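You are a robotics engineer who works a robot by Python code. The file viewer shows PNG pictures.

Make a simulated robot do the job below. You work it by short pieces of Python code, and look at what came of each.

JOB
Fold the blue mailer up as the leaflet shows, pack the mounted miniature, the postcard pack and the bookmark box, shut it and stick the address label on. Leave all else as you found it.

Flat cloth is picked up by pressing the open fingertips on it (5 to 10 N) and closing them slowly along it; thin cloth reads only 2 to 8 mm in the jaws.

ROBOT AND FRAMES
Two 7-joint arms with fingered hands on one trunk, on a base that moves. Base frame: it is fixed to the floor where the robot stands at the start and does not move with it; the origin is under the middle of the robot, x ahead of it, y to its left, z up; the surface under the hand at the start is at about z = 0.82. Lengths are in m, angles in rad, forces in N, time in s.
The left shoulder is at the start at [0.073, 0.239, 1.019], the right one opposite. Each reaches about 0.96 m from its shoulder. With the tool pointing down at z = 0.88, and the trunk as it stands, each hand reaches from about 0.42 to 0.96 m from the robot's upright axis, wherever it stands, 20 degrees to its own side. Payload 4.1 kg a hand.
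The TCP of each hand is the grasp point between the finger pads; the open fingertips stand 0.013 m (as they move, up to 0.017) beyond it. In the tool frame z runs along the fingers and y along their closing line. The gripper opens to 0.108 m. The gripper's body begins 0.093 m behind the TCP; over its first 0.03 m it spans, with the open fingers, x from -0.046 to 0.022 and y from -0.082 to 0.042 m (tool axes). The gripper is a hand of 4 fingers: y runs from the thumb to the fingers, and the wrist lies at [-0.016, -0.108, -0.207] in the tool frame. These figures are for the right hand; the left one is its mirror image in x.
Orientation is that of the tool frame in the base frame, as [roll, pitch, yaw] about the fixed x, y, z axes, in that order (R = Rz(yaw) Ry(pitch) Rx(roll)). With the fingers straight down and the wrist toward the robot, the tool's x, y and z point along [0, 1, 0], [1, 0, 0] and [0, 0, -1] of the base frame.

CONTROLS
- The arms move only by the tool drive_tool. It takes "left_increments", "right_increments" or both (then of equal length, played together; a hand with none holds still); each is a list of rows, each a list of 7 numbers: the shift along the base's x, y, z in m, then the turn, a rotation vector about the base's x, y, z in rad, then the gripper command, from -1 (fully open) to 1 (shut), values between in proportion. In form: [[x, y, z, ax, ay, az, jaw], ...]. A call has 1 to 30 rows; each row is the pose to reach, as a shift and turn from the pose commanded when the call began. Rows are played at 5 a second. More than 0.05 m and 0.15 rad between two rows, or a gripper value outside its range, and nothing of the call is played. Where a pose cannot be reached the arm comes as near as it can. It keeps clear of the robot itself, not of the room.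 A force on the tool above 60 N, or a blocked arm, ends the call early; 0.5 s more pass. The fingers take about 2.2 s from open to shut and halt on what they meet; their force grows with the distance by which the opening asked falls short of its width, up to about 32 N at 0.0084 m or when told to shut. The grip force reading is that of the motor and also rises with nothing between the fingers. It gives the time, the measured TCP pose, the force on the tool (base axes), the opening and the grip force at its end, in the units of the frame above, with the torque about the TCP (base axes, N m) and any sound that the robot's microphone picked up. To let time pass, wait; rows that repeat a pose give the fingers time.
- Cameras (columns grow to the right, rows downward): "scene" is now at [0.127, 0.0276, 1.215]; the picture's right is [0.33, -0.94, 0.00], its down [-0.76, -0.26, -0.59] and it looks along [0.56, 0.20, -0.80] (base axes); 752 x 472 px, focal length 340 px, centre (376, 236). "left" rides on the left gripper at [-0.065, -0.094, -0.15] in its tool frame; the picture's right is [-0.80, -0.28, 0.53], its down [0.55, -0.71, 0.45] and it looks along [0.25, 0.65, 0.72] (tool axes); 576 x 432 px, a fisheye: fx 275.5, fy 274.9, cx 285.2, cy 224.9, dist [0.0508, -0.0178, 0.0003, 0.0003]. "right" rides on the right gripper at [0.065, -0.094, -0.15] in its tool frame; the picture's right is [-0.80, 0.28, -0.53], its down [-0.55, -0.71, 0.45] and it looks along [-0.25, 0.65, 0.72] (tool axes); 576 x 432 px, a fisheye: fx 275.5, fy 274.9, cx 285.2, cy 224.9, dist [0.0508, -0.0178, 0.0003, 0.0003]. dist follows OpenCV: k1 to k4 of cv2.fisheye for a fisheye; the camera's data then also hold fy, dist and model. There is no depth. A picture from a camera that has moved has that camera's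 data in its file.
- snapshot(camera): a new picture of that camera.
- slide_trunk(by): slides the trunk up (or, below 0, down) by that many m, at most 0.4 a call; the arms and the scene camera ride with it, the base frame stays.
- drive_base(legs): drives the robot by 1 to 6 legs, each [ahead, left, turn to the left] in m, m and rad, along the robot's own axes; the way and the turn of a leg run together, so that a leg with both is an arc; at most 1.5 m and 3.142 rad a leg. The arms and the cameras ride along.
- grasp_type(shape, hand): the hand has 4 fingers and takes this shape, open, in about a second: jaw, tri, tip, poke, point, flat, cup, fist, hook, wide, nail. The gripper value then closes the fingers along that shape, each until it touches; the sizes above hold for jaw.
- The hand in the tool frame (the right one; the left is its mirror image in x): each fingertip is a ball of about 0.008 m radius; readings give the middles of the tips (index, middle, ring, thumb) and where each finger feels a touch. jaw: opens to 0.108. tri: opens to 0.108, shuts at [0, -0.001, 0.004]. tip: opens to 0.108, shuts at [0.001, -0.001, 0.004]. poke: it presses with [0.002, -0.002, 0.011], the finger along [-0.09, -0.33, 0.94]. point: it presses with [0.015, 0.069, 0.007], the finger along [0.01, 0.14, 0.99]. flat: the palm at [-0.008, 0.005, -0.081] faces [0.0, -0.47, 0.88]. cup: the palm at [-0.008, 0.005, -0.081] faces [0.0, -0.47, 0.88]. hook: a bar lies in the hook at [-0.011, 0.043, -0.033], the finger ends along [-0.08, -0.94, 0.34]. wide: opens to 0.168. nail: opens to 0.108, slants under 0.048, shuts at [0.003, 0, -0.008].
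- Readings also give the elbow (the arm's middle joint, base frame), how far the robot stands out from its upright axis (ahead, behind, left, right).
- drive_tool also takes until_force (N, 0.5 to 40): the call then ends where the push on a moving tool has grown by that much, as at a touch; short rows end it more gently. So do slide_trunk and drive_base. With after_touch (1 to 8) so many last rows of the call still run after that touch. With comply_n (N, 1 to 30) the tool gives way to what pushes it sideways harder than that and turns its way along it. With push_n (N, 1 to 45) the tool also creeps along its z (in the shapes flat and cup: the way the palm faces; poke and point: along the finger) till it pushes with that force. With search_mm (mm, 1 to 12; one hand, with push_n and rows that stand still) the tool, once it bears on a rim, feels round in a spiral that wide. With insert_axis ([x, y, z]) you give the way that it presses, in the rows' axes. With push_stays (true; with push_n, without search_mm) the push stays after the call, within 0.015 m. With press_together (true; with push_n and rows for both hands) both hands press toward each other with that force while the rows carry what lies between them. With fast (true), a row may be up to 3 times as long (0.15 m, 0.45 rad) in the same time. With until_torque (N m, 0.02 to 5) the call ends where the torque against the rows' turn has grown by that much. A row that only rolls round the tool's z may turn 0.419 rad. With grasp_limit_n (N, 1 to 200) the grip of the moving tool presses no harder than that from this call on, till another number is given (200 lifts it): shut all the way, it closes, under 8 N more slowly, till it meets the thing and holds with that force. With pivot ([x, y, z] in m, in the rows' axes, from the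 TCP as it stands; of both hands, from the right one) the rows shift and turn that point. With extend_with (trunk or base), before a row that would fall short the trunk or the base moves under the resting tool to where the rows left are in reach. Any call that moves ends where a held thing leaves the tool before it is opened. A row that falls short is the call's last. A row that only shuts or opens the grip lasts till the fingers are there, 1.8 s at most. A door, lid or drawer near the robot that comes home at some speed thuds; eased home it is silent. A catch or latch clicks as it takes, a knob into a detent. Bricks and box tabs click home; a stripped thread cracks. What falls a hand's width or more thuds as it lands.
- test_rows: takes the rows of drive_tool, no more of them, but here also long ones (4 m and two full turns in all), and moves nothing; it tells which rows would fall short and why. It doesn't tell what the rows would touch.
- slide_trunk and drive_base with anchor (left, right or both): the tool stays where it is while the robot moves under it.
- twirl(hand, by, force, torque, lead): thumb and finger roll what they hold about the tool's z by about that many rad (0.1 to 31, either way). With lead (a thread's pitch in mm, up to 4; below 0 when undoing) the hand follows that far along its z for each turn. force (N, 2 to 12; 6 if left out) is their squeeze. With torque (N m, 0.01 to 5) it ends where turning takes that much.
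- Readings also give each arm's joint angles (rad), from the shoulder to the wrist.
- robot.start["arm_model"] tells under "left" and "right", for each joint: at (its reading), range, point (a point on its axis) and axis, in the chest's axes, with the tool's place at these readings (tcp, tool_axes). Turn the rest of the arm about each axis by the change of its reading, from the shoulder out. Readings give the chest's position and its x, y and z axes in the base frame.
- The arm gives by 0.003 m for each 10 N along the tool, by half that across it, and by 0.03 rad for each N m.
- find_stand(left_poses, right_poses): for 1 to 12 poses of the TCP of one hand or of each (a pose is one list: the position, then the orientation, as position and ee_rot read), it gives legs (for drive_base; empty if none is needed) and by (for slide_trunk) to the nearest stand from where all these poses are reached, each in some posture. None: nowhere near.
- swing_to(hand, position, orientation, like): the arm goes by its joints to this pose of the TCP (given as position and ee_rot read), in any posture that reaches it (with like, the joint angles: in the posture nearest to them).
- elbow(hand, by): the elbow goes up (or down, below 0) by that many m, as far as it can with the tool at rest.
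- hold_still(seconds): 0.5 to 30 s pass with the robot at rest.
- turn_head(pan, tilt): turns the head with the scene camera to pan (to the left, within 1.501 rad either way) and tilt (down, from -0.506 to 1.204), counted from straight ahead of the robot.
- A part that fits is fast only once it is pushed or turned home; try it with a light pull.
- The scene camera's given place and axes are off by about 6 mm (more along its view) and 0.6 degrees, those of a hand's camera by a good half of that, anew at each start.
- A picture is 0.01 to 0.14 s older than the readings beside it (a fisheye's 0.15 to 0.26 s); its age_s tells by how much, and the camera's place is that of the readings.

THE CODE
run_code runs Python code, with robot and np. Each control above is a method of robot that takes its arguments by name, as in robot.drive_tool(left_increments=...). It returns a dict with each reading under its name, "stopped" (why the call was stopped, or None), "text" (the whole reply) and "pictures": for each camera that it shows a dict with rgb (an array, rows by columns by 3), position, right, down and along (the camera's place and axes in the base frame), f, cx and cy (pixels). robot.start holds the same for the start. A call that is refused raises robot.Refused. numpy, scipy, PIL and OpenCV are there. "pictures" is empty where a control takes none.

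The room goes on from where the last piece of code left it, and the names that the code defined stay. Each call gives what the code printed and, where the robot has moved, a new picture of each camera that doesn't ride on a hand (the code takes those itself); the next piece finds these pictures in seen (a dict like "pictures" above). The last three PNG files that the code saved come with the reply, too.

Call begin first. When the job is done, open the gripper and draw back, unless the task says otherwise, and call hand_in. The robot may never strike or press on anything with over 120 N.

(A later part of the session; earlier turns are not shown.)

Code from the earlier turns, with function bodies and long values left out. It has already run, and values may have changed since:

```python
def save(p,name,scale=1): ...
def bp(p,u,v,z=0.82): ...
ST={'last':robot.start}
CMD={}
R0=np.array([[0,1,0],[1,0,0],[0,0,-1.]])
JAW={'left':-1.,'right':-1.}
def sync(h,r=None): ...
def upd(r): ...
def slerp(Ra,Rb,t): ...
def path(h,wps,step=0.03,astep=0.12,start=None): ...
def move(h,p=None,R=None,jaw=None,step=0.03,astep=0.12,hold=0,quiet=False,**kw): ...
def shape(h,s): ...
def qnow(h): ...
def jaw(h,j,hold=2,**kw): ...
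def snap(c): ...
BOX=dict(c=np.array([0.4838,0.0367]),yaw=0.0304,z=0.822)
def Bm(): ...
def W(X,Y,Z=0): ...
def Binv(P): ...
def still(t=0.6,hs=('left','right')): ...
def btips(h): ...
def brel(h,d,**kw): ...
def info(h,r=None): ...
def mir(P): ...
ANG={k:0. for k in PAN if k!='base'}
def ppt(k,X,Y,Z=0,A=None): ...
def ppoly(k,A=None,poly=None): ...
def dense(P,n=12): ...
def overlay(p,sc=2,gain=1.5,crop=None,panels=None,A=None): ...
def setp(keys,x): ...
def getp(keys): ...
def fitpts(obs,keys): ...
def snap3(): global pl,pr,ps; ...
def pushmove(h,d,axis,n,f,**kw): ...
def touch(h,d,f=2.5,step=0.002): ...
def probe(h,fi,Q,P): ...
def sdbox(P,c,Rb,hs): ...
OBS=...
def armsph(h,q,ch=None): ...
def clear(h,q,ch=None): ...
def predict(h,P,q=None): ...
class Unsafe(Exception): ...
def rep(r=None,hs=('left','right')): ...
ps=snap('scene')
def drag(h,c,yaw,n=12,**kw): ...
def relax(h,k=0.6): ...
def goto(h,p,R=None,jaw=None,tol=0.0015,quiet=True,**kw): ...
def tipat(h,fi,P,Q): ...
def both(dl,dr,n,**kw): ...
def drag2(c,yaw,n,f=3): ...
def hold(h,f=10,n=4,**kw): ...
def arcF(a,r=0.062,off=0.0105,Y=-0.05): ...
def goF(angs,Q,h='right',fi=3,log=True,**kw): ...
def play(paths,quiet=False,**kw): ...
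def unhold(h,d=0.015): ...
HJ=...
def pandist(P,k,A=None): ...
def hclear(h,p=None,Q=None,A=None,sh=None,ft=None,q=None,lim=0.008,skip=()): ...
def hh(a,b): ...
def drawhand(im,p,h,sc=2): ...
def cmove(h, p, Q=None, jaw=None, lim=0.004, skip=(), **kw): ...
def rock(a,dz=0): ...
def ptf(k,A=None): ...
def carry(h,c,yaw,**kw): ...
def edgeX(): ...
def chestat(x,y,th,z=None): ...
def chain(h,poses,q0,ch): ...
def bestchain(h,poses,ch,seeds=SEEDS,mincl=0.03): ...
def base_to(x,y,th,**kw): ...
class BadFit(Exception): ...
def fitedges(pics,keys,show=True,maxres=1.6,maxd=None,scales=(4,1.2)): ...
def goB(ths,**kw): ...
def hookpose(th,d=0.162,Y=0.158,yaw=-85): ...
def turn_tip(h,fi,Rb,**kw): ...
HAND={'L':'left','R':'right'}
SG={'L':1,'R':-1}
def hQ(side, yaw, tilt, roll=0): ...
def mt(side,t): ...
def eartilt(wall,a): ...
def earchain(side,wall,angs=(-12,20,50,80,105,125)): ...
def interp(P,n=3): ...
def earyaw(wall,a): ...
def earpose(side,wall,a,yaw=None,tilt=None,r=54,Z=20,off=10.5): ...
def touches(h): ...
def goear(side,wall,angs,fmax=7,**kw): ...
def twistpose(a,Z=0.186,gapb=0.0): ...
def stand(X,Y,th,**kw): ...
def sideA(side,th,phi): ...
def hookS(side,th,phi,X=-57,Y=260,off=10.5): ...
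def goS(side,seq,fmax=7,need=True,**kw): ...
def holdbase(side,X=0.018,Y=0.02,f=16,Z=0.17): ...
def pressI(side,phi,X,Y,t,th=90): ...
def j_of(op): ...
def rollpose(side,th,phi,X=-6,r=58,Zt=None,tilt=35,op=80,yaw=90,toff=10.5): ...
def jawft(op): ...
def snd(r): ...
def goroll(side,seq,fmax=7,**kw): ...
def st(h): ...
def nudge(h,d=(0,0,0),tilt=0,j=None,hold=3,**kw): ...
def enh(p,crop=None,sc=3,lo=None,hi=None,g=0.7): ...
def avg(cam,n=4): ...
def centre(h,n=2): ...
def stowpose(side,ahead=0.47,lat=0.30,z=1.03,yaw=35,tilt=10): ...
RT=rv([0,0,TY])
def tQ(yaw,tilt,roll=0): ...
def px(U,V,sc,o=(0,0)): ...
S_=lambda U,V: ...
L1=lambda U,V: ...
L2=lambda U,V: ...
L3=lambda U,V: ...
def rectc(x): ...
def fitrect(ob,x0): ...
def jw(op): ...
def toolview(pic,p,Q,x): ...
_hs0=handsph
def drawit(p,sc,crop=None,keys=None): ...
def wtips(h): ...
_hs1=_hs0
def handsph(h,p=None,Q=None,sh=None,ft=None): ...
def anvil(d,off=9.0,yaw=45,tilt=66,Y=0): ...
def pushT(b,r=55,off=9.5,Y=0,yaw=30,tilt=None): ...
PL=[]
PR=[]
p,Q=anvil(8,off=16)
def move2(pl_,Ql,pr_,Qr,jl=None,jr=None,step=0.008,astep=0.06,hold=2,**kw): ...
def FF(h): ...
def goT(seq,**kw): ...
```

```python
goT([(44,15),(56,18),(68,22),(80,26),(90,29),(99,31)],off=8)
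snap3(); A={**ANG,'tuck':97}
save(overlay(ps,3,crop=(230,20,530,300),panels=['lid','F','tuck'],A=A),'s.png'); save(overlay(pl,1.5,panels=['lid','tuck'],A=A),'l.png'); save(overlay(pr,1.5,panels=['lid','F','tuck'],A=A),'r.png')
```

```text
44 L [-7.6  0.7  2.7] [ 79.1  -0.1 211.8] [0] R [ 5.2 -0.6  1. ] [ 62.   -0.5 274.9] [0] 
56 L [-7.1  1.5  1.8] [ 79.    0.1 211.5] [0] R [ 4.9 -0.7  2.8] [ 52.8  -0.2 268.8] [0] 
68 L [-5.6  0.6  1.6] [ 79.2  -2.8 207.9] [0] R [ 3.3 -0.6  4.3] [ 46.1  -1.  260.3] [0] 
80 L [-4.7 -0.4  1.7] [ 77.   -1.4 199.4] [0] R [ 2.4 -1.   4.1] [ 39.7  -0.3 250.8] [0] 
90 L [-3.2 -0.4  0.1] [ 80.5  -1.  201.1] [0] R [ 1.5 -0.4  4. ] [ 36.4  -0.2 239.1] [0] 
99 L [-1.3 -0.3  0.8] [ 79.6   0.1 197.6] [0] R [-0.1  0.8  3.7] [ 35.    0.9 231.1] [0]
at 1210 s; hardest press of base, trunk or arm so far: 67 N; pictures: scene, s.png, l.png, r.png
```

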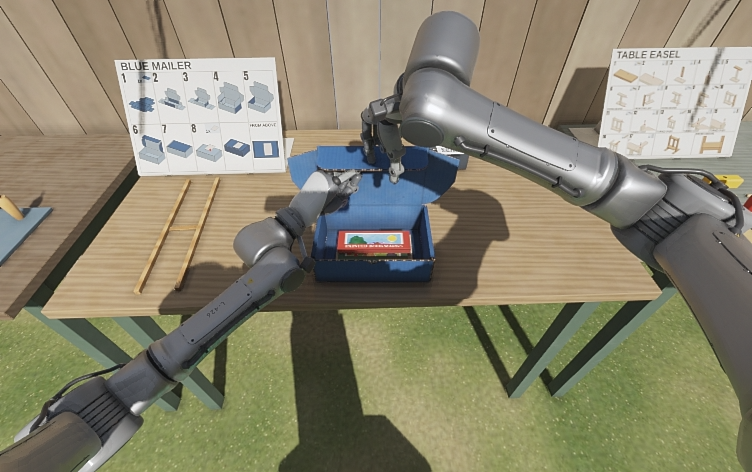

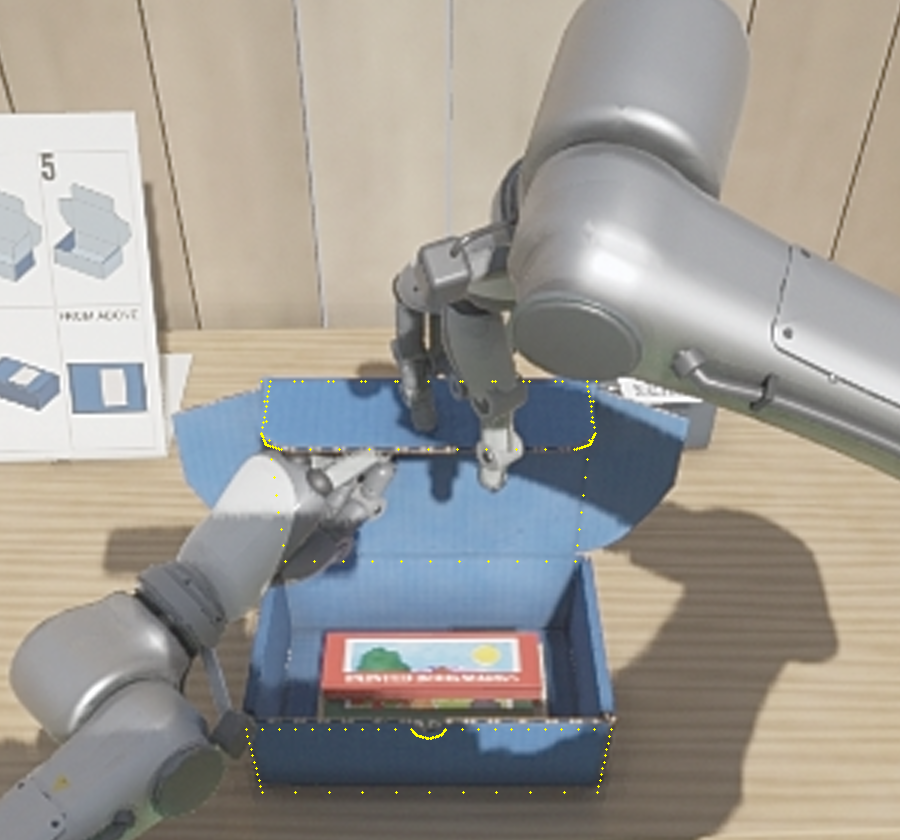

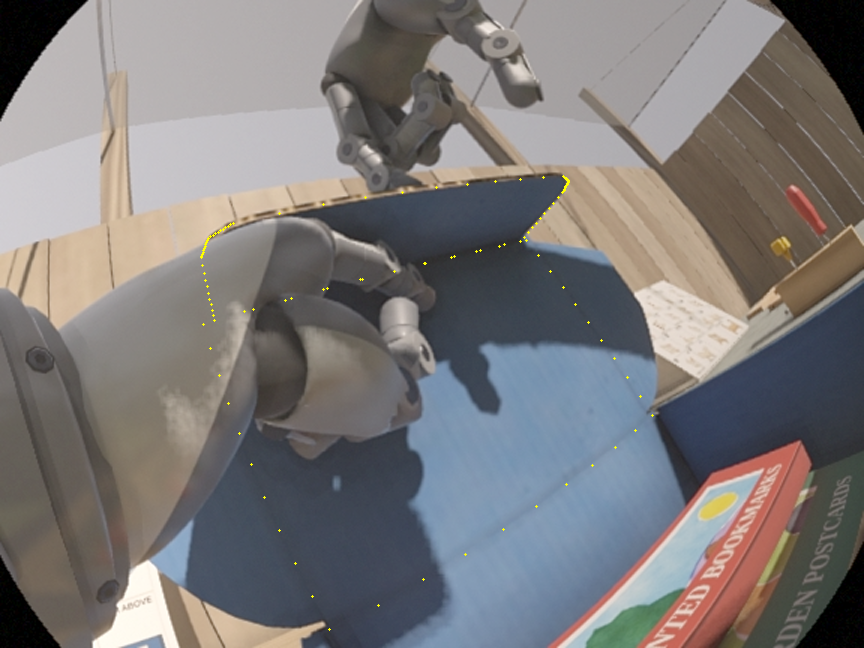

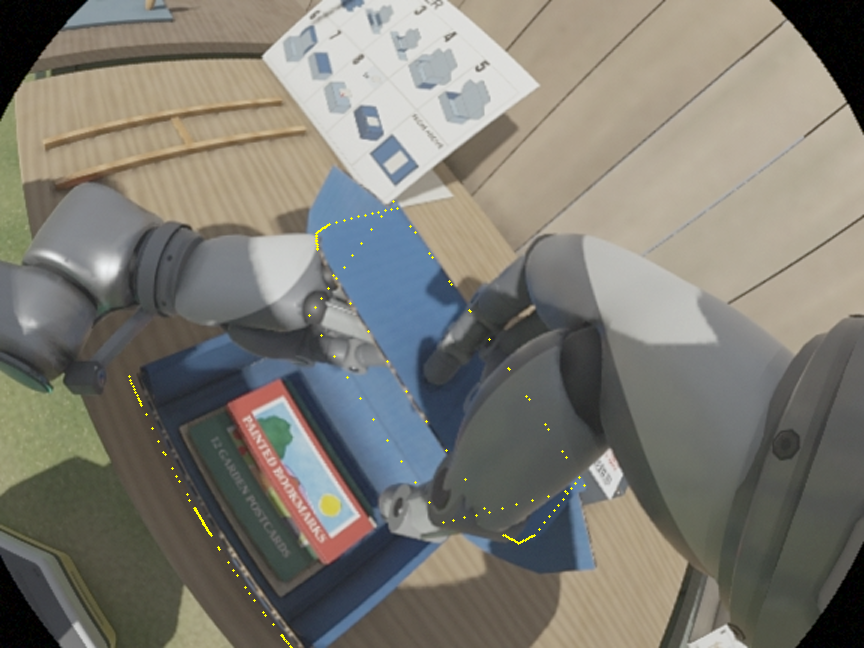

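```python
goT([(80,31),(62,31),(45,31)],off=8)
ANG['tuck']=56
p2,Q2=CMD['right']; p1,Q1=anvil(33,off=70)
move2(p1,Q1,p2+[0,0,0.05],Q2,step=0.02,hold=0)
cmove('right',W(-0.02,-0.17,0.32),hQ('R',35,5)); cmove('right',W(-0.04,-0.27,0.2),hQ('R',40,10))
cmove('left',W(-0.06,0.14,0.19),hQ('L',45,40)); cmove('left',W(-0.04,0.27,0.2),hQ('L',40,10),hold=2)
snap3(); BOX['c']+=Bm()[:2,0]*0.007
fitedges([ps,pl,pr],['x','y','yaw','lid','tuck'],scales=(4,1.0))
save(overlay(ps,3,crop=(230,60,530,340)),'s.png'); save(overlay(pl,2,crop=(200,0,560,330)),'l.png'); print(qnow('left'),qnow('right'))
```

```text
80 L [-0.  -0.  -0.2] [ 79.8  -1.1 195.1] [] R [ 0.1 -0.4  1.4] [ 39.3   2.1 250.6] [0] 
62 L [-0.4 -0.1 -0.1] [ 82.   -0.3 196. ] [] R [0.4 0.1 0.5] [ 51.7   1.3 262.3] [] 
45 L [-0.1 -0.5  0.3] [ 81.8  -0.4 196.1] [] R [-0.2  0.2  0.3] [ 62.1   1.  272.5] [] 
{'x': 296.3, 'y': 23.1, 'yaw': -8.0, 'lid': 3.8, 'tuck': 61.2} med res 0.91
[ 0.578  1.234 -0.452  2.192  1.23  -0.998  0.281] [ 0.552  1.136 -0.382  2.199  1.183 -1.108  0.271]
at 1224 s; hardest press of base, trunk or arm so far: 67 N; pictures: scene, s.png, l.png
```

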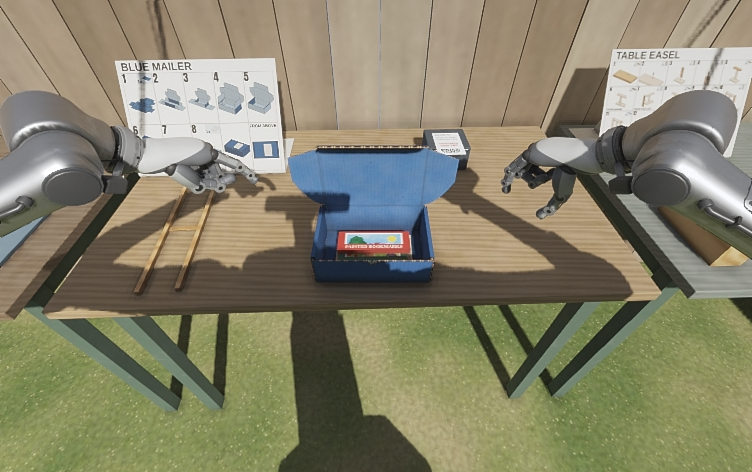

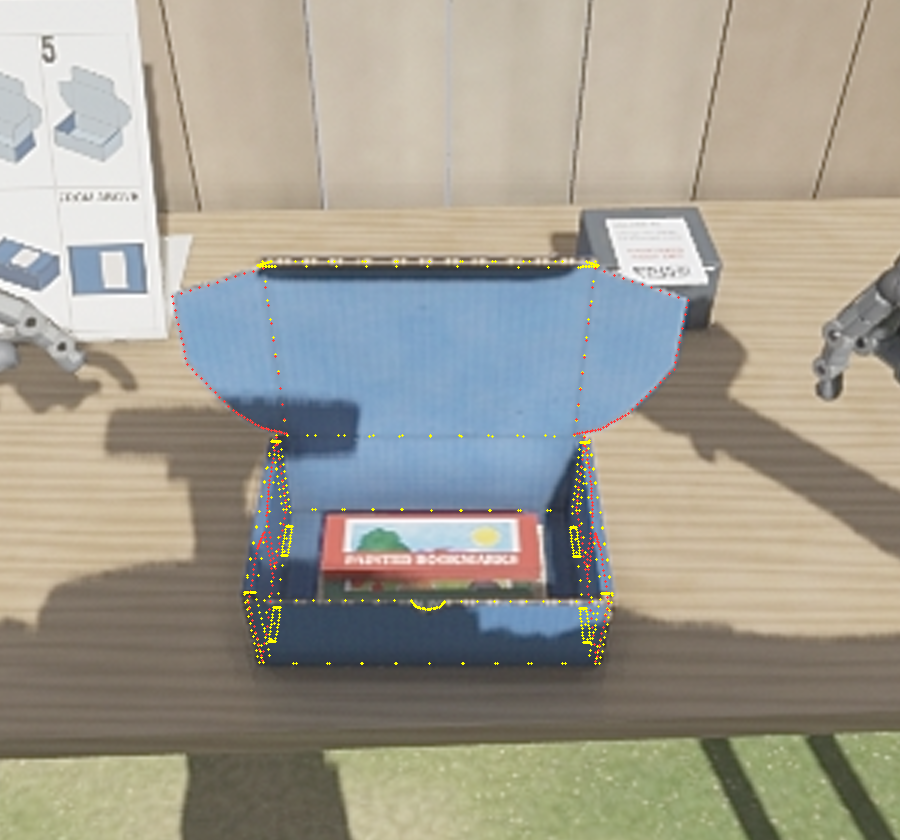

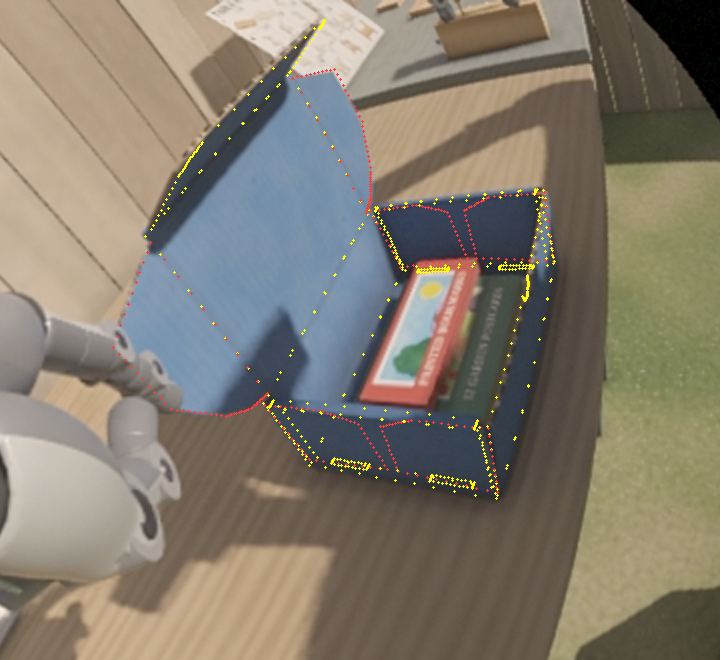

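```python
PT=np.array(ST['last']['left_fingertips'])*[-1,1,1]   # point shape, right-hand axes
def dustpose(side,g,u=50,w=46,off=9.5,lean=0,yaw=None,tilt=38):
    A={**ANG,'d'+side:g,'lid':ANG['lid']+lean}; P=ppt('d'+side,152.5+u,SG[side]*(110+w),-off,A)
    Q=hQ(side,np.interp(g,[0,45,95],[108,98,80]) if yaw is None else yaw,tilt); m=np.array([1 if side=='R' else -1,1,1])
    return P-Q@(PT[0]*m),Q,A
Pl=[]
for g in (0,25,50,75,100):
    p,Q,A=dustpose('L',g); Pl.append((p,Q)); print(g,np.round(Binv(p)*1000),hclear('left',p,Q,A,'point',PT,lim=0.012))
Pr=[(W(-0.08,0,0.13),Bm()@R0),(W(-0.08,0,0.052),Bm()@R0)]
for X,Y,th in ((-0.565,0.031,-0.22),(-0.55,0.08,-0.3),(-0.53,0.1,-0.3),(-0.53,0.15,-0.45),(-0.55,0.15,-0.35),(-0.5,0.2,-0.55)):
    P=W(X,Y); ch=chestat(P[0],P[1],BOX['yaw']+th)
    a=chain('left',Pl,qnow('left'),ch); b=chain('right',Pr,qnow('right'),ch)
    print((X,Y,th),P[:2].round(3),round(a[0],2),a[1] and round(a[1],3),a[2] and a[2][0].round(2),'|',round(b[0],2),b[1] and round(b[1],3),b[2] and b[2][1].round(2))
```

```text
0 [122. 202.  86.] {'dL': (0, 'idx3')}
25 [ 98. 204.  86.] {'dL': (0, 'idx3')}
50 [ 74. 198.  86.] {'dL': (0, 'idx3')}
75 [ 53. 185.  86.] {'dL': (0, 'idx3')}
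100 [ 41. 166.  86.] {'dL': (0, 'idx3')}
(-0.565, 0.031, -0.22) [-0.259  0.132] 0.29 0.108 [ 0.75  0.82 -0.31  0.97  2.21 -1.72 -1.5 ] | 0.04 0.123 [ 0.84  0.3  -1.27  2.12  0.26 -1.8   1.41]
(-0.55, 0.08, -0.3) [-0.237  0.179] 0.45 0.108 [ 0.59  0.89 -0.26  1.23  2.25 -1.56 -1.41] | 0.06 0.131 [ 0.79  0.34 -1.24  2.18  0.25 -1.77  1.31]
(-0.53, 0.1, -0.3) [-0.215  0.196] 0.41 0.107 [ 0.54  0.89 -0.27  1.35  2.25 -1.48 -1.36] | 0.04 0.128 [ 0.76  0.4  -1.25  2.26  0.24 -1.78  1.32]
(-0.53, 0.15, -0.45) [-0.208  0.245] 0.31 0.108 [ 0.36  0.98 -0.16  1.5   2.28 -1.35 -1.33] | 0.17 0.156 [ 0.78  0.38 -1.22  2.2   0.29 -1.67  1.17]
(-0.55, 0.15, -0.35) [-0.228  0.248] 0.41 0.108 [ 0.57  0.87 -0.28  1.34  2.23 -1.43 -1.34] | 0.16 0.154 [ 0.74  0.45 -1.16  2.22  0.29 -1.68  1.19]
(-0.5, 0.2, -0.55) [-0.171  0.291] 0.16 0.082 [ 0.19  1.04 -0.09  1.71  2.28 -1.18 -1.27] | 0.17 0.167 [ 0.75  0.43 -1.2   2.25  0.32 -1.61  1.08]
at 1224 s; hardest press of base, trunk or arm so far: 67 N; pictures: none, as the robot has not moved
```

```python
def holdfront(side,f=10):
    h=HAND[side]; s=SG[side]; Q=Bm()@R0
    shape(h,'jaw'); sync(h); jaw(h,j_of(34),hold=4)
    cmove(h,W(-0.08,s*0.13,0.17),hQ(side,15,5)); cmove(h,W(-0.081,-s*0.005,0.12),Q)
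    cmove(h,W(-0.081,-s*0.005,0.052),Q,exact=True,lim=0.002)
    jaw(h,1.0,hold=6,grasp_limit_n=24); st(h); hold(h,f,n=6); st(h)
stand(-0.56,0.14,-0.36,anchor='both'); upd(robot.turn_head(pan=0.1,tilt=0.85))
print(qnow('left'),qnow('right'))
holdfront('R')
snap3(); fitedges([ps,pl],['x','y','yaw','lid'],scales=(4,1.0))
p,Q,A=dustpose('L',0,off=22)
cmove('left',p+Bm()@np.array([-0.05,0.09,0.08]),hQ('L',85,28)); cmove('left',p+Bm()@np.array([0.01,0.06,0.04]),Q); cmove('left',p,Q,exact=True)
print(qnow('left'),ST['last']['left_elbow'],btips('left')[0])
snap3(); save(overlay(ps,3,crop=(230,40,530,320)),'s.png'); save(overlay(pl,1.5,panels=['dL','lid']),'l.png'); save(overlay(pr,1.5,panels=['dL','lid']),'r.png')
```

```text
base [-0.2563, 0.2156, -0.141] None
[ 0.646  1.047 -0.602  2.496  0.88  -1.239  0.686] [ 0.049  1.417  0.051  2.236  1.527 -0.922 -0.024]
Traceback (most recent call last):
  File "code50", line 13, in cmove
    return move(h,p,Q,jaw,**kw)
  File "code3", line 59, in move
    return play({h:P},quiet=quiet,**kw)
  File "code45", line 8, in play
    with contextlib.redirect_stdout(buf): r=_play3(paths,quiet=quiet,**kw)
                                            ~~~~~~^^^^^^^^^^^^^^^^^^^^^^^^
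  File "code34", line 40, in play
    if e>0.004: raise Unsafe(f'{h} row {i} ik {e} {q}')
                ^^^^^^^^^^^^^^^^^^^^^^^^^^^^^^^^^^^^^^^
Unsafe: right row 3 ik 0.01378070110785721 [ 0.3559  0.4125  0.0531  2.4833  0.6495 -1.9771  0.2428]
at 1232 s; hardest press of base, trunk or arm so far: 67 N; pictures: scene
```

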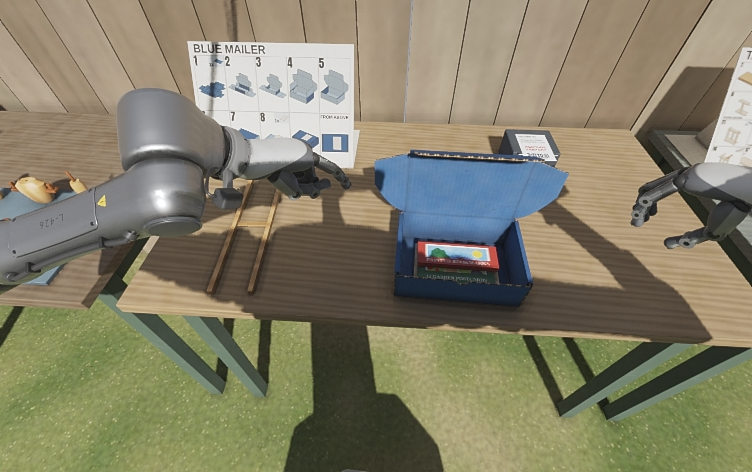

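```python
cmove('left',W(0.06,0.32,0.2),hQ('L',65,20)); print(qnow('left'))
r=stand(-0.56,0.14,-0.36,anchor='both'); print(qnow('left'),qnow('right'))
assert abs(r['robot x, y, heading'][2]-(BOX['yaw']-0.36))<0.05
holdfront('R')
snap3(); fitedges([ps,pl],['x','y','yaw','lid'],scales=(4,1.0))
p,Q,A=dustpose('L',0,off=22)
cmove('left',p+Bm()@np.array([0.01,0.06,0.04]),Q); cmove('left',p,Q,exact=True)
print(qnow('left'),ST['last']['left_elbow'],btips('left')[0])
snap3(); save(overlay(ps,3,crop=(180,40,500,320)),'s.png'); save(overlay(pl,1.5,panels=['dL','lid']),'l.png'); save(overlay(pr,1.5,panels=['dL','lid']),'r.png')
```

```text
[ 0.709  1.098 -0.504  1.977  1.681 -0.913 -0.363]
base [-0.2403, 0.2422, -0.497] None
[-0.18   1.576  0.127  2.217  1.855 -0.557 -0.36 ] [ 0.735  1.026 -0.475  2.035  1.456 -1.143 -0.112]
F [ 0.3  0.2 -0.1] T [-0.   -0.06  0.06] gap 0.0001 gf 24.3 mid [-75.3  -5.   46.5] th [-88.3   5.7  47.2] [0, 1, 2, 3] [] 
F [-1.2  0.4  9. ] T [ 0.   -0.01  0.17] gap 0.0002 gf 23.7 mid [-75.8  -4.9  45.5] th [-88.8   5.8  46.1] [0, 1, 2, 3] [] 
{'x': 293.5, 'y': 24.9, 'yaw': -8.1, 'lid': 2.0} med res 0.66
[ 0.579  0.838 -0.208  1.274  2.169 -1.503 -1.349] [0.2514, 0.5416, 1.02] [104.7 156.  124.8]
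at 1256 s; hardest press of base, trunk or arm so far: 67 N; pictures: scene, s.png, l.png, r.png
```

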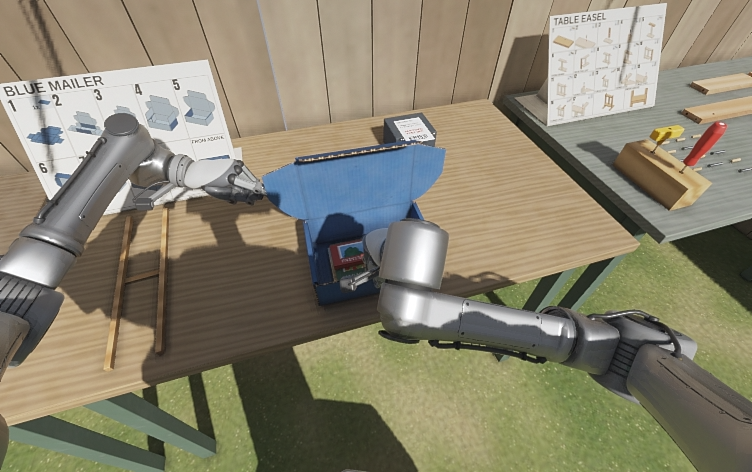

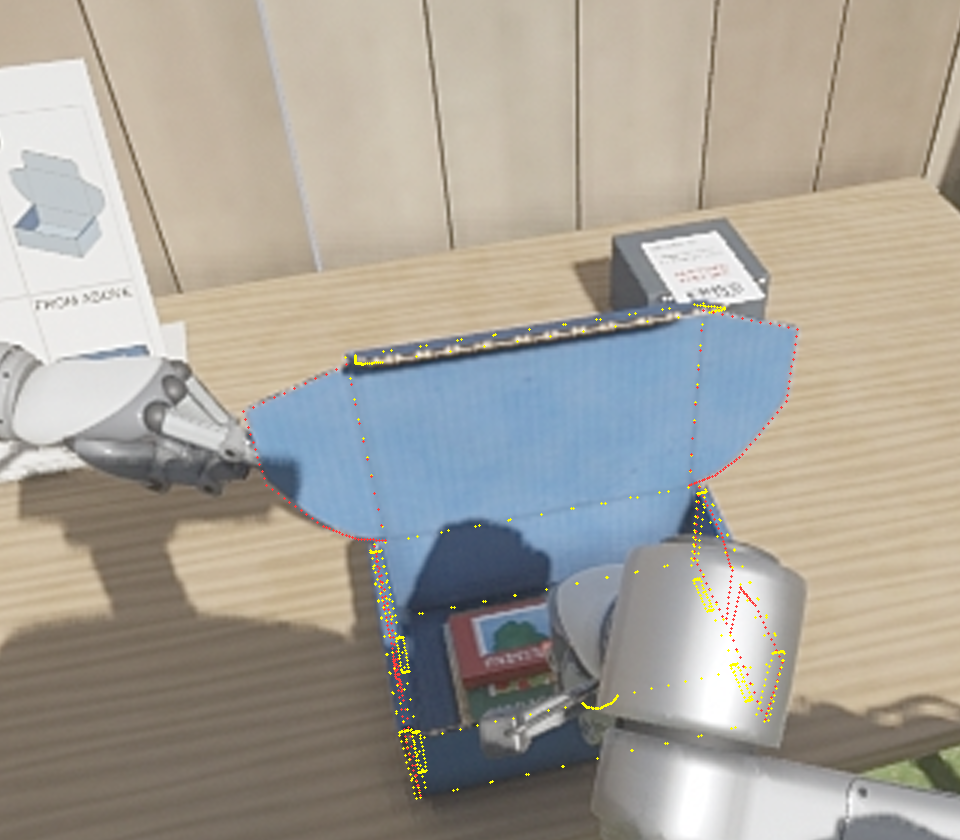

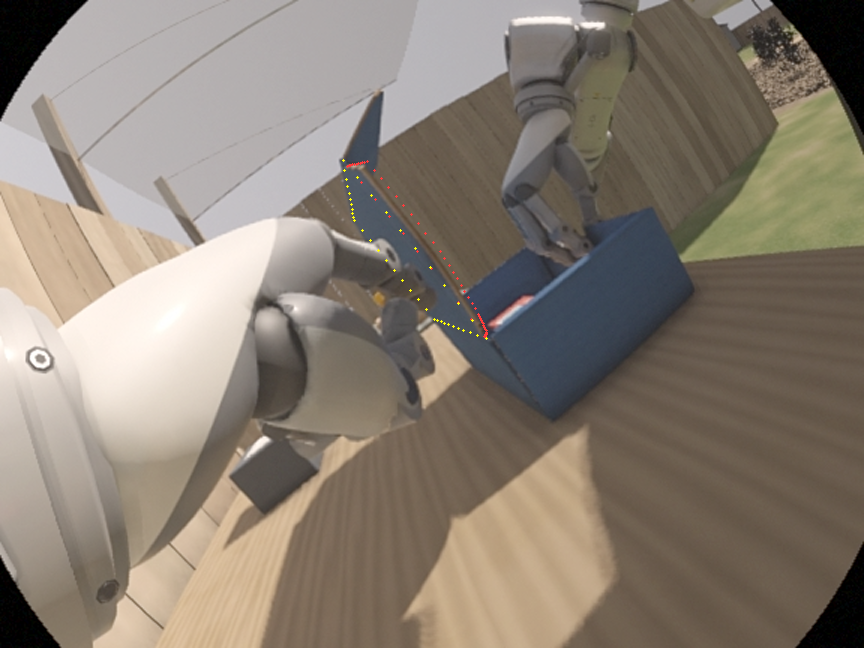

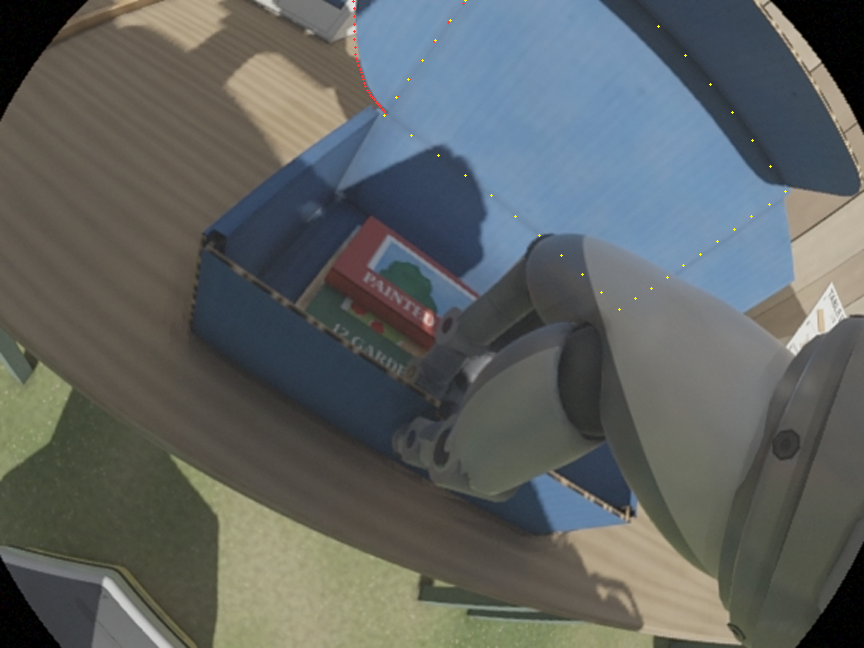

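```python
def goD(side,seq,fmax=8,**kw):
    h=HAND[side]; o='left' if h=='right' else 'right'
    for g,lean,w in seq:
        p,Q,A=dustpose(side,g,lean=lean,w=w,**kw); r=move(h,p,Q,step=0.008,astep=0.06,hold=2,quiet=True)
        print(g,lean,FF(h),btips(h)[0],touches(h),'other',FF(o),r['stopped'] or '')
        if np.linalg.norm(FF(h))>fmax or r['stopped']: return False
    return True
goD('L',[(0,0,47),(6,5,47),(14,10,46),(24,15,45),(35,17,44)])
snap3(); A0=dict(ANG); ANG.update(dL=33,lid=ANG['lid']+13,B=89)
try: fitedges([ps,pl],['lid','dL','B','yaw'],scales=(6,3,1.2))
except BadFit: print('bad')
save(overlay(ps,3,crop=(180,40,500,320)),'s.png'); save(overlay(pl,1.5,panels=['dL','lid','SL','B']),'l.png'); A1=dict(ANG); ANG.update(lid=A0['lid'],B=A0['B'])
```

```text
0 0 [0.4 0.1 0.4] [ 93.  157.  126.6] [0] other [-2.6 -2.1  9.8] 
6 5 [ 1.5 -0.3 -0.3] [ 84.2 157.1 128.3] [0] other [-3.  -2.5 10.1] 
14 10 [ 1.6  0.8 -0.4] [ 73.  158.2 129.7] [0] other [-2.2 -3.  10.3] 
24 15 [2.4 2.1 0.6] [ 61.9 154.8 127. ] [0] other [-2.4 -2.7 10.2] 
35 17 [2.5 1.4 0.6] [ 52.9 150.7 125.4] [0] other [-1.9 -2.6  9.9] 
{'lid': 12.2, 'dL': 35.6, 'B': 88.2, 'yaw': -8.4} med res 0.5
at 1263 s; hardest press of base, trunk or arm so far: 67 N; pictures: scene, s.png, l.png
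```

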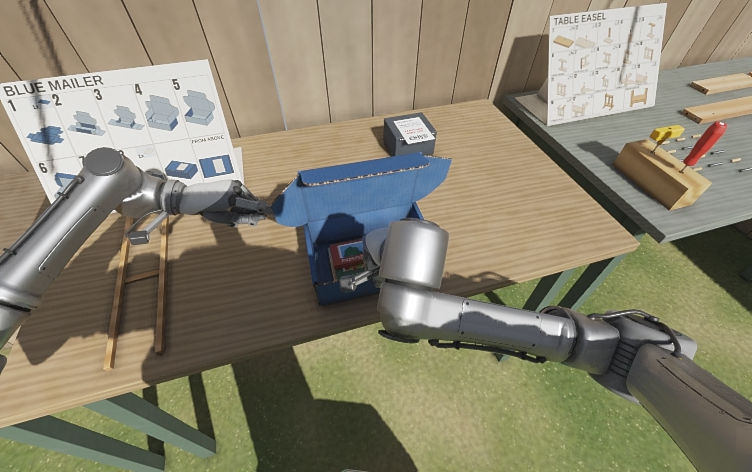

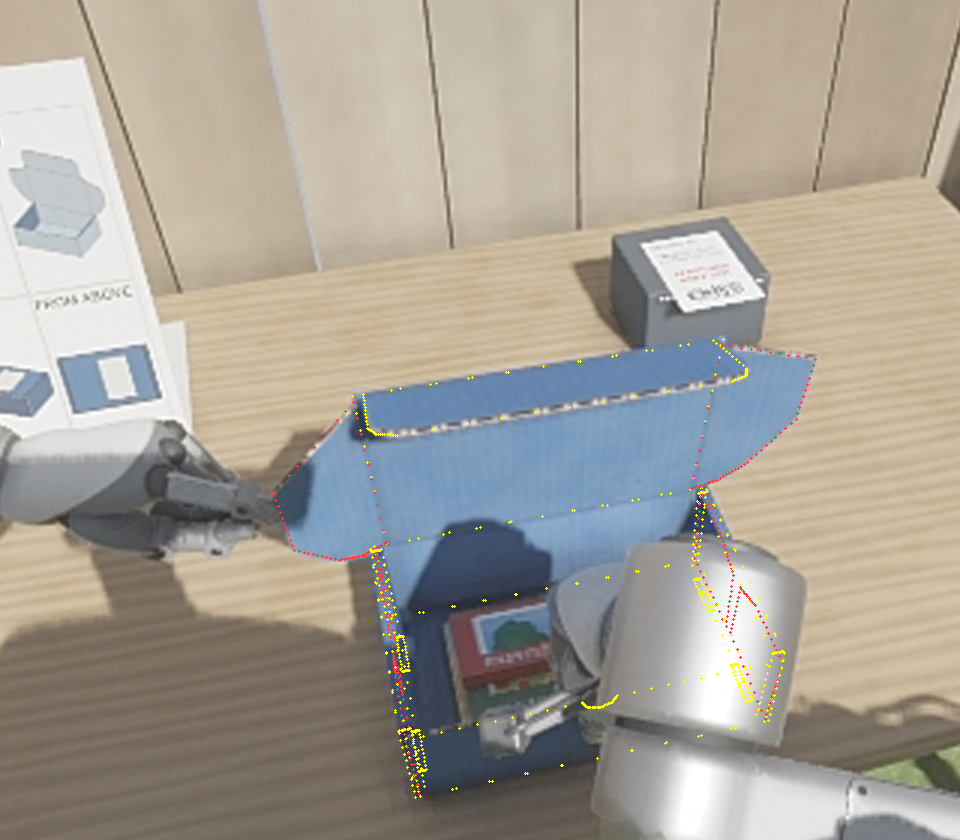

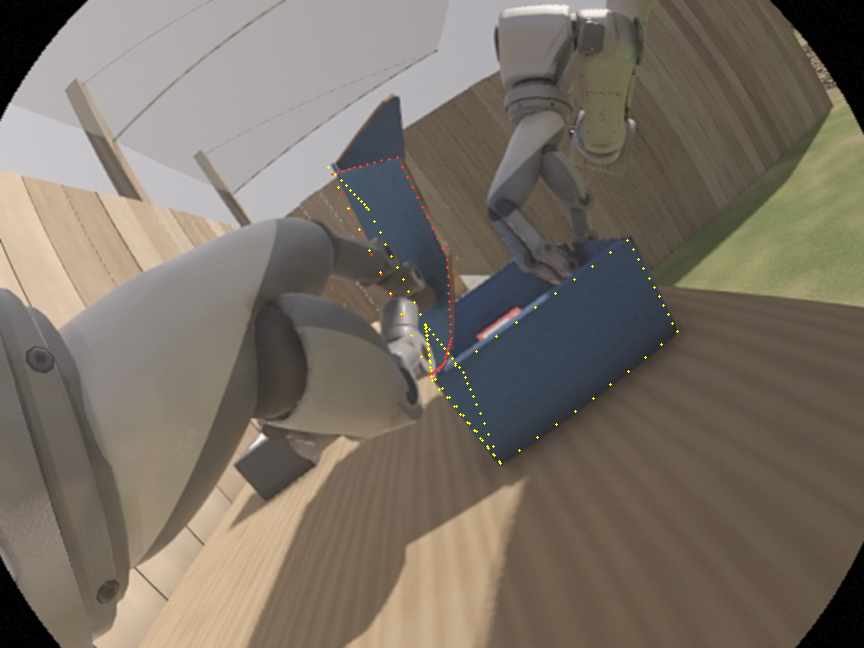

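```python
ANG['dL']=35
goD('L',[(48,16,44),(60,14,44),(72,11,44),(84,8,44),(94,6,44)])
a=snap('scene'); b=snap('right')
A={**ANG,'dL':94,'lid':ANG['lid']+5}
save(overlay(a,3,crop=(180,40,500,320),A=A,panels=['dL','lid','tuck']),'s.png'); save(overlay(b,1.5,A=A,panels=['dL','lid']),'r.png')
goD('L',[(78,5,44),(62,4,44),(45,4,44)])
ANG.update(dL=58,lid=ANG['lid']+2)
p,Q=CMD['left']; cmove('left',p+Bm()@np.array([-0.01,0.07,0.06]),hQ('L',85,30)); cmove('left',W(0.06,0.32,0.2),hQ('L',65,20))
jaw('right',j_of(34),hold=4); sync('right'); move('right',CMD['right'][0]+[0,0,0.085],quiet=True)
cmove('right',W(-0.08,-0.13,0.17),hQ('R',15,5)); cmove('right',W(0.04,-0.32,0.2),hQ('R',60,20),hold=2)
snap3(); fitedges([ps,pl,pr],['x','y','yaw','lid','dL','tuck'],scales=(4,1.0)); print(qnow('left'),qnow('right'))
```

```text
48 16 [2.5 1.4 1. ] [ 44.7 147.1 123.3] [0] other [-2.1 -2.5  9.8] 
60 14 [1.7 1.9 0.6] [ 40.  140.2 122.3] [0] other [-1.9 -2.4  9.7] 
72 11 [1.2 2.2 0.6] [ 36.6 130.8 123.1] [0] other [-1.3 -2.9  9.2] 
84 8 [1.  1.9 0.3] [ 33.8 122.6 124.7] [0] other [-1.8 -2.6  9.4] 
94 6 [ 0.5  2.8 -0.4] [ 35.3 115.9 124.5] [0] other [-1.9 -2.9  9.5] 
78 5 [-0.2  0.9 -0.1] [ 38.2 127.7 127.1] [0] other [-1.8 -2.6  9.4] 
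62 4 [0.4 0.3 0. ] [ 45.3 137.1 127.2] [0] other [-1.5 -2.1  9.4] 
45 4 [-0.2 -0.1  0.2] [ 53.2 146.1 129.5] [] other [-1.6 -0.3 10.1] 
{'x': 291.2, 'y': 24.0, 'yaw': -7.7, 'lid': 7.6, 'dL': 61.2, 'tuck': 61.2} med res 0.97
[-0.188  1.587  0.136  2.218  1.868 -0.557 -0.37 ] [ 0.927  0.834 -0.405  1.382  1.864 -1.356 -0.874]
at 1283 s; hardest press of base, trunk or arm so far: 67 N; pictures: scene, s.png, r.png
```

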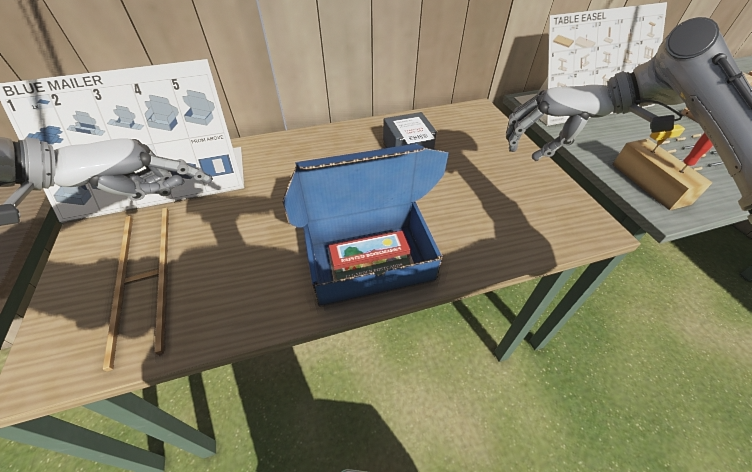

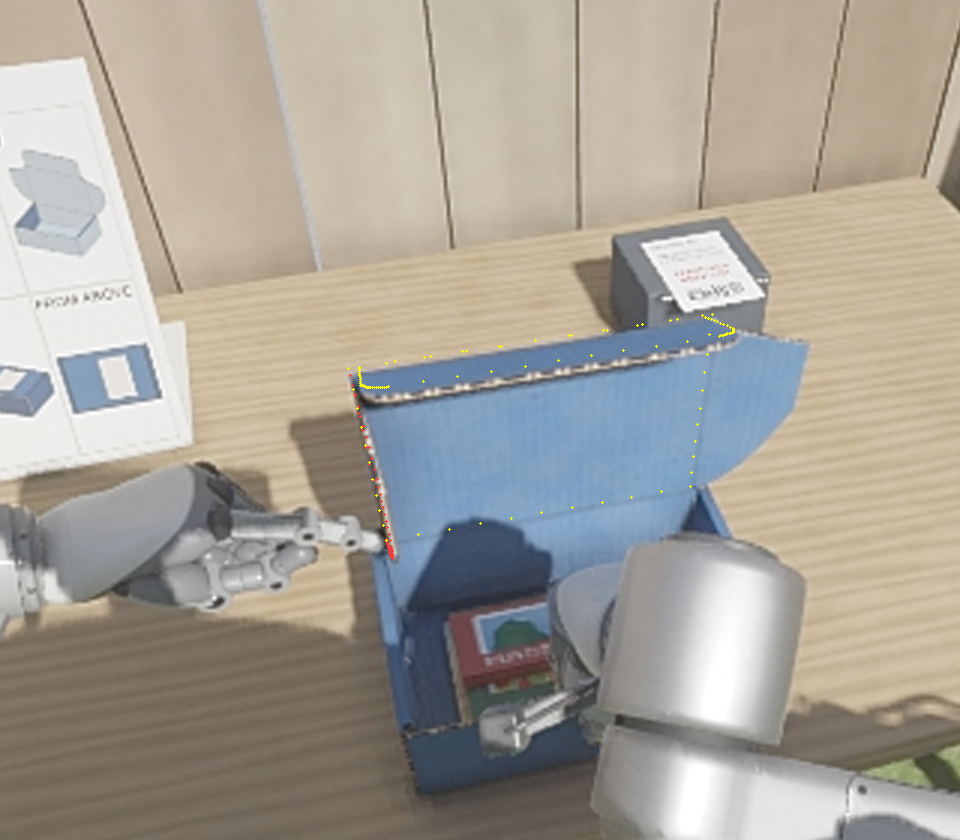

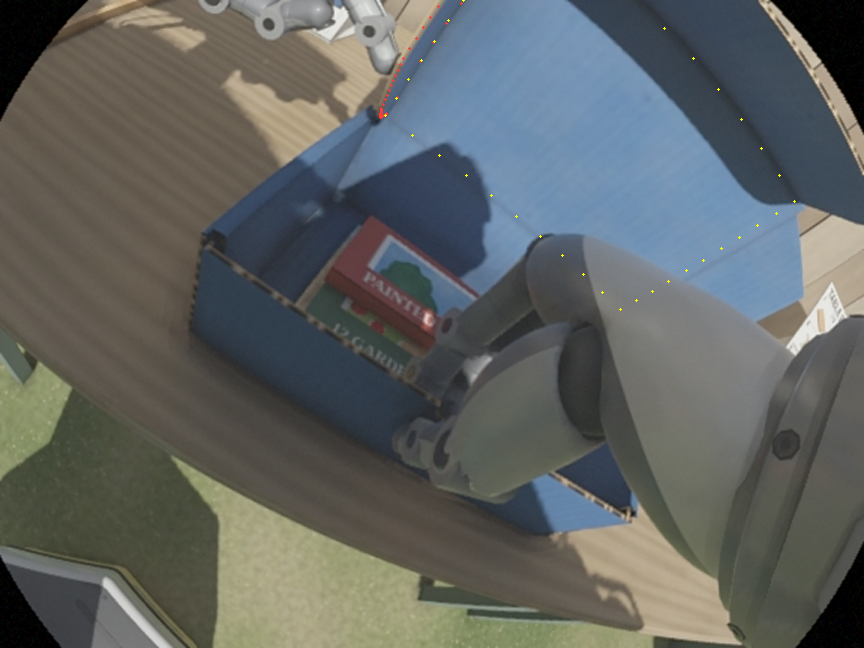

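```python
OBS['rtable']=(np.array([0.45,-0.95,0.90]),RT,np.array([0.33,0.33,0.10]))
stand(-0.58,0.0,-0.1,anchor='both'); print(qnow('left'),qnow('right'))
stand(-0.58,-0.05,0.15,anchor='both'); 
r=stand(-0.56,-0.14,0.36,anchor='both'); print(qnow('left'),qnow('right'),r['right_elbow'])
assert abs(r['robot x, y, heading'][2]-(BOX['yaw']+0.36))<0.05
upd(robot.turn_head(pan=-0.3,tilt=0.85))
shape('right','point'); sync('right')
holdfront('L')
snap3(); fitedges([ps,pr],['x','y','yaw','lid'],scales=(4,1.0))
p,Q,A=dustpose('R',0,off=22)
cmove('right',p+Bm()@np.array([0.01,-0.06,0.04]),Q); cmove('right',p,Q,exact=True)
print(qnow('right'),ST['last']['right_elbow'],btips('right')[0],ST['last']['right_fingertips'])
snap3(); save(overlay(ps,3,crop=(220,40,540,320)),'s.png'); save(overlay(pr,1.5,panels=['dR','lid']),'r.png')
```

```text
base [-0.2784, 0.1042, -0.226] None
[ 0.424  1.278 -0.178  1.826  1.974 -1.042 -0.695] [ 0.611  1.056 -0.293  1.866  1.742 -1.089 -0.508]
base [-0.2899, 0.0528, 0.022] None
base [-0.2815, -0.0358, 0.23] None
[ 1.049  0.747 -0.445  1.131  1.888 -1.471 -1.044] [-0.213  1.307  0.269  2.337  1.489 -0.787 -0.072] [-0.0905, -0.6234, 1.1152]
F [0.2 0.  0. ] T [ 0.06 -0.02  0.07] gap 0.0003 gf 24.0 mid [-72.8   5.6  48.4] th [-87.6  -3.6  48.3] [0, 1, 2, 3] [] 
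F [-1.   0.4  8.6] T [ 0.   -0.02 -0.12] gap 0.0015 gf 24.2 mid [-73.1   4.4  47.5] th [-87.1  -5.9  46.6] [0, 1, 2, 3] [] 
{'x': 284.6, 'y': 20.0, 'yaw': -11.5, 'lid': 5.7} med res 0.85
Traceback (most recent call last):
  File "code50", line 13, in cmove
    return move(h,p,Q,jaw,**kw)
  File "code3", line 59, in move
    return play({h:P},quiet=quiet,**kw)
  File "code45", line 8, in play
    with contextlib.redirect_stdout(buf): r=_play3(paths,quiet=quiet,**kw)
                                            ~~~~~~^^^^^^^^^^^^^^^^^^^^^^^^
  File "code34", line 39, in play
    if c[0]<0.015: raise Unsafe(f'{h} row {i} clearance {c}')
                   ^^^^^^^^^^^^^^^^^^^^^^^^^^^^^^^^^^^^^^^^^^
Unsafe: right row 4 clearance (np.float64(0.009067510938267409), 'rtable', 1)
at 1316 s; hardest press of base, trunk or arm so far: 67 N; pictures: scene
```

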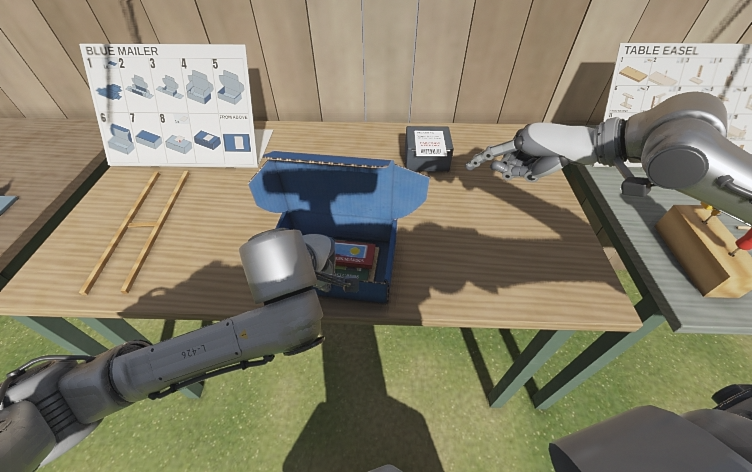

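```python
for nm,u,v,z in (('tableL near',672,330,0.83),('tableL far',562,152,0.83),('block foot near',703,295,0.83),('block foot far',657,213,0.83),('yellow',706,200,0.98)):
    print(nm,bp(ps,u,v,z).round(3))
save(overlay(ps,3,crop=(220,100,520,340)),'s.png'); save(pr,'r.png',1.5)
p,Q,A=dustpose('R',0,off=22)
for d in ([0.01,-0.06,0.04],[0.01,-0.03,0.06],[0,0,0]):
    o=predict('right',path('right',[(p+Bm()@np.array(d),Q,None)])); q=o[-1][0]; S,rr=armsph('right',q); print(d,q.round(2),clear('right',q)); print(S[[0,1,2,6,7]].round(3))
```

```text
tableL near [ 0.092 -0.593  0.83 ]
tableL far [ 0.637 -0.628  0.83 ]
block foot near [ 0.158 -0.7    0.83 ]
block foot far [ 0.381 -0.749  0.83 ]
yellow [ 0.269 -0.675  0.98 ]
[0.01, -0.06, 0.04] [ 0.45  0.95 -0.04  1.38  2.22 -1.54 -1.26] (np.float64(0.01661905877576908), 'rtable', 1)
[[ 0.072 -0.509  1.027]
 [ 0.182 -0.51   1.039]
 [ 0.413 -0.474  1.043]
 [ 0.388 -0.459  1.112]
 [ 0.285 -0.484  1.076]]
[0.01, -0.03, 0.06] [ 0.48  0.94 -0.06  1.44  2.21 -1.49 -1.2 ] (np.float64(0.03153280025156123), 'rtable', 0)
[[ 0.083 -0.502  1.031]
 [ 0.191 -0.495  1.048]
 [ 0.419 -0.445  1.063]
 [ 0.39  -0.43   1.131]
 [ 0.291 -0.463  1.089]]
[0, 0, 0] [ 0.46  0.86 -0.13  1.42  2.15 -1.43 -1.28] (np.float64(0.04478939602227412), 'rtable', 0)
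[[ 0.079 -0.483  1.004]
 [ 0.189 -0.471  1.01 ]
 [ 0.415 -0.414  1.003]
 [ 0.392 -0.398  1.073]
 [ 0.29  -0.434  1.041]]
at 1316 s; hardest press of base, trunk or arm so far: 67 N; pictures: s.png, r.png
```

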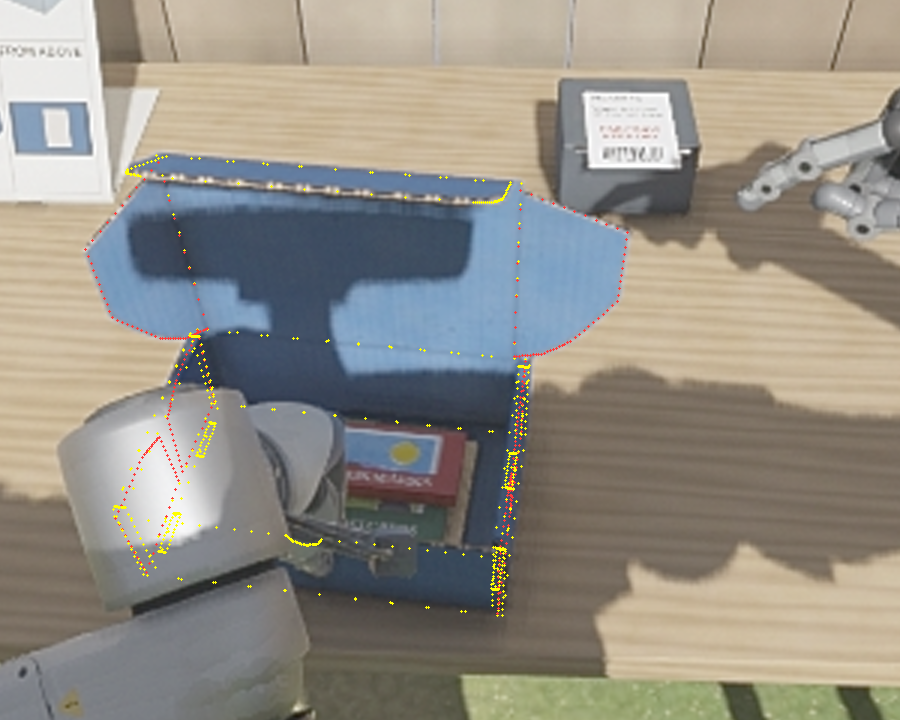

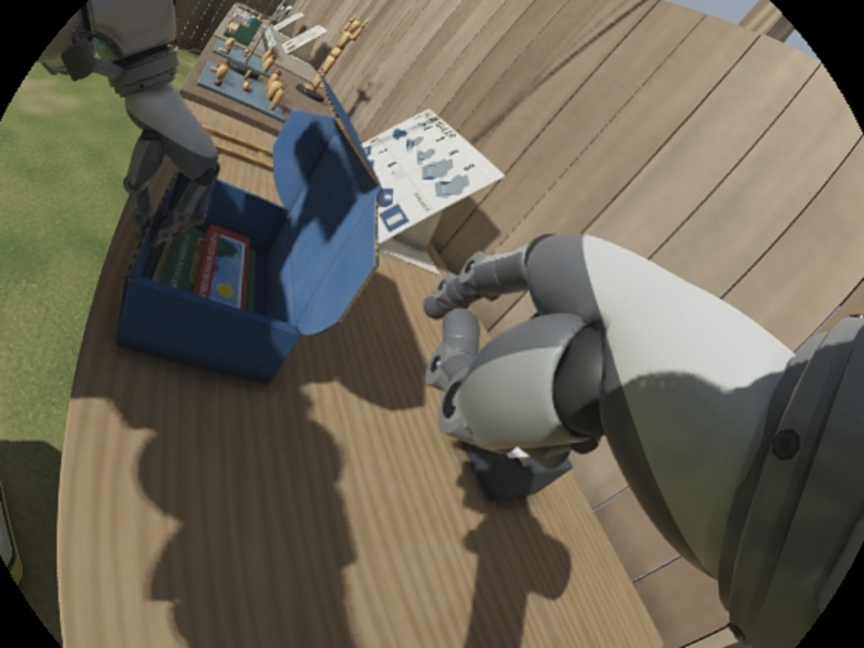

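```python
OBS['rtable']=(np.array([0.45,-1.005,0.90]),RT,np.array([0.33,0.33,0.10]))
BOX['c']+=Bm()[:2,0]*0.002; ANG['lid']+=0.8
p,Q,A=dustpose('R',0,off=22)
cmove('right',p+Bm()@np.array([0.01,-0.04,0.05]),Q); cmove('right',p,Q,exact=True)
ok=goD('R',[(0,0,47),(6,4,47),(14,9,46),(24,13,45),(35,14,44)])
if ok and touches('right'):
    ok=goD('R',[(48,13,44),(60,11,44),(72,8,44),(84,5,44),(94,3,44)])
snap3(); A={**ANG,'dR':94,'lid':ANG['lid']+4}
save(overlay(ps,3,crop=(220,100,520,340),A=A,panels=['dR','lid','tuck']),'s.png'); save(overlay(pl,1.5,A=A,panels=['dR','lid']),'l.png')
```

```text
0 0 [0.  0.2 0.1] [  89.8 -155.   127.3] [] other [ 0.2 -0.9  8.9] 
6 4 [ 0.7  0.2 -0.1] [  82.8 -154.7  129.3] [0] other [ 0.1 -1.1  8.9] 
14 9 [ 2.3 -0.5  1.3] [  70.9 -155.4  125.2] [0] other [ 0.1 -0.6  9. ] 
24 13 [ 2.9 -1.4  0.6] [  60.7 -153.9  122.6] [0] other [-0.7  0.4 10.5] 
35 14 [ 3.4 -1.   0.6] [  51.3 -149.9  119.9] [0] other [-1.5 -0.1 10.3] 
48 13 [ 1.9 -1.2  0.8] [  42.9 -146.8  119.6] [0] other [-1.4 -0.2  9.6] 
60 11 [ 0.9 -1.7  1. ] [  37.4 -140.2  118.3] [0] other [-1.2  0.7  9.6] 
72 8 [ 1.4 -1.7  0.1] [  35.2 -133.8  119.8] [0] other [-1.4  0.3  9.6] 
84 5 [ 1.  -2.3 -0.4] [  34.  -125.8  122. ] [0] other [-0.1  0.3  9.3] 
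94 3 [ 0.5 -1.8 -0.4] [  34.2 -117.9  123.6] [0] other [-0.1  0.6  8.7]
at 1334 s; hardest press of base, trunk or arm so far: 67 N; pictures: scene, s.png, l.png
```

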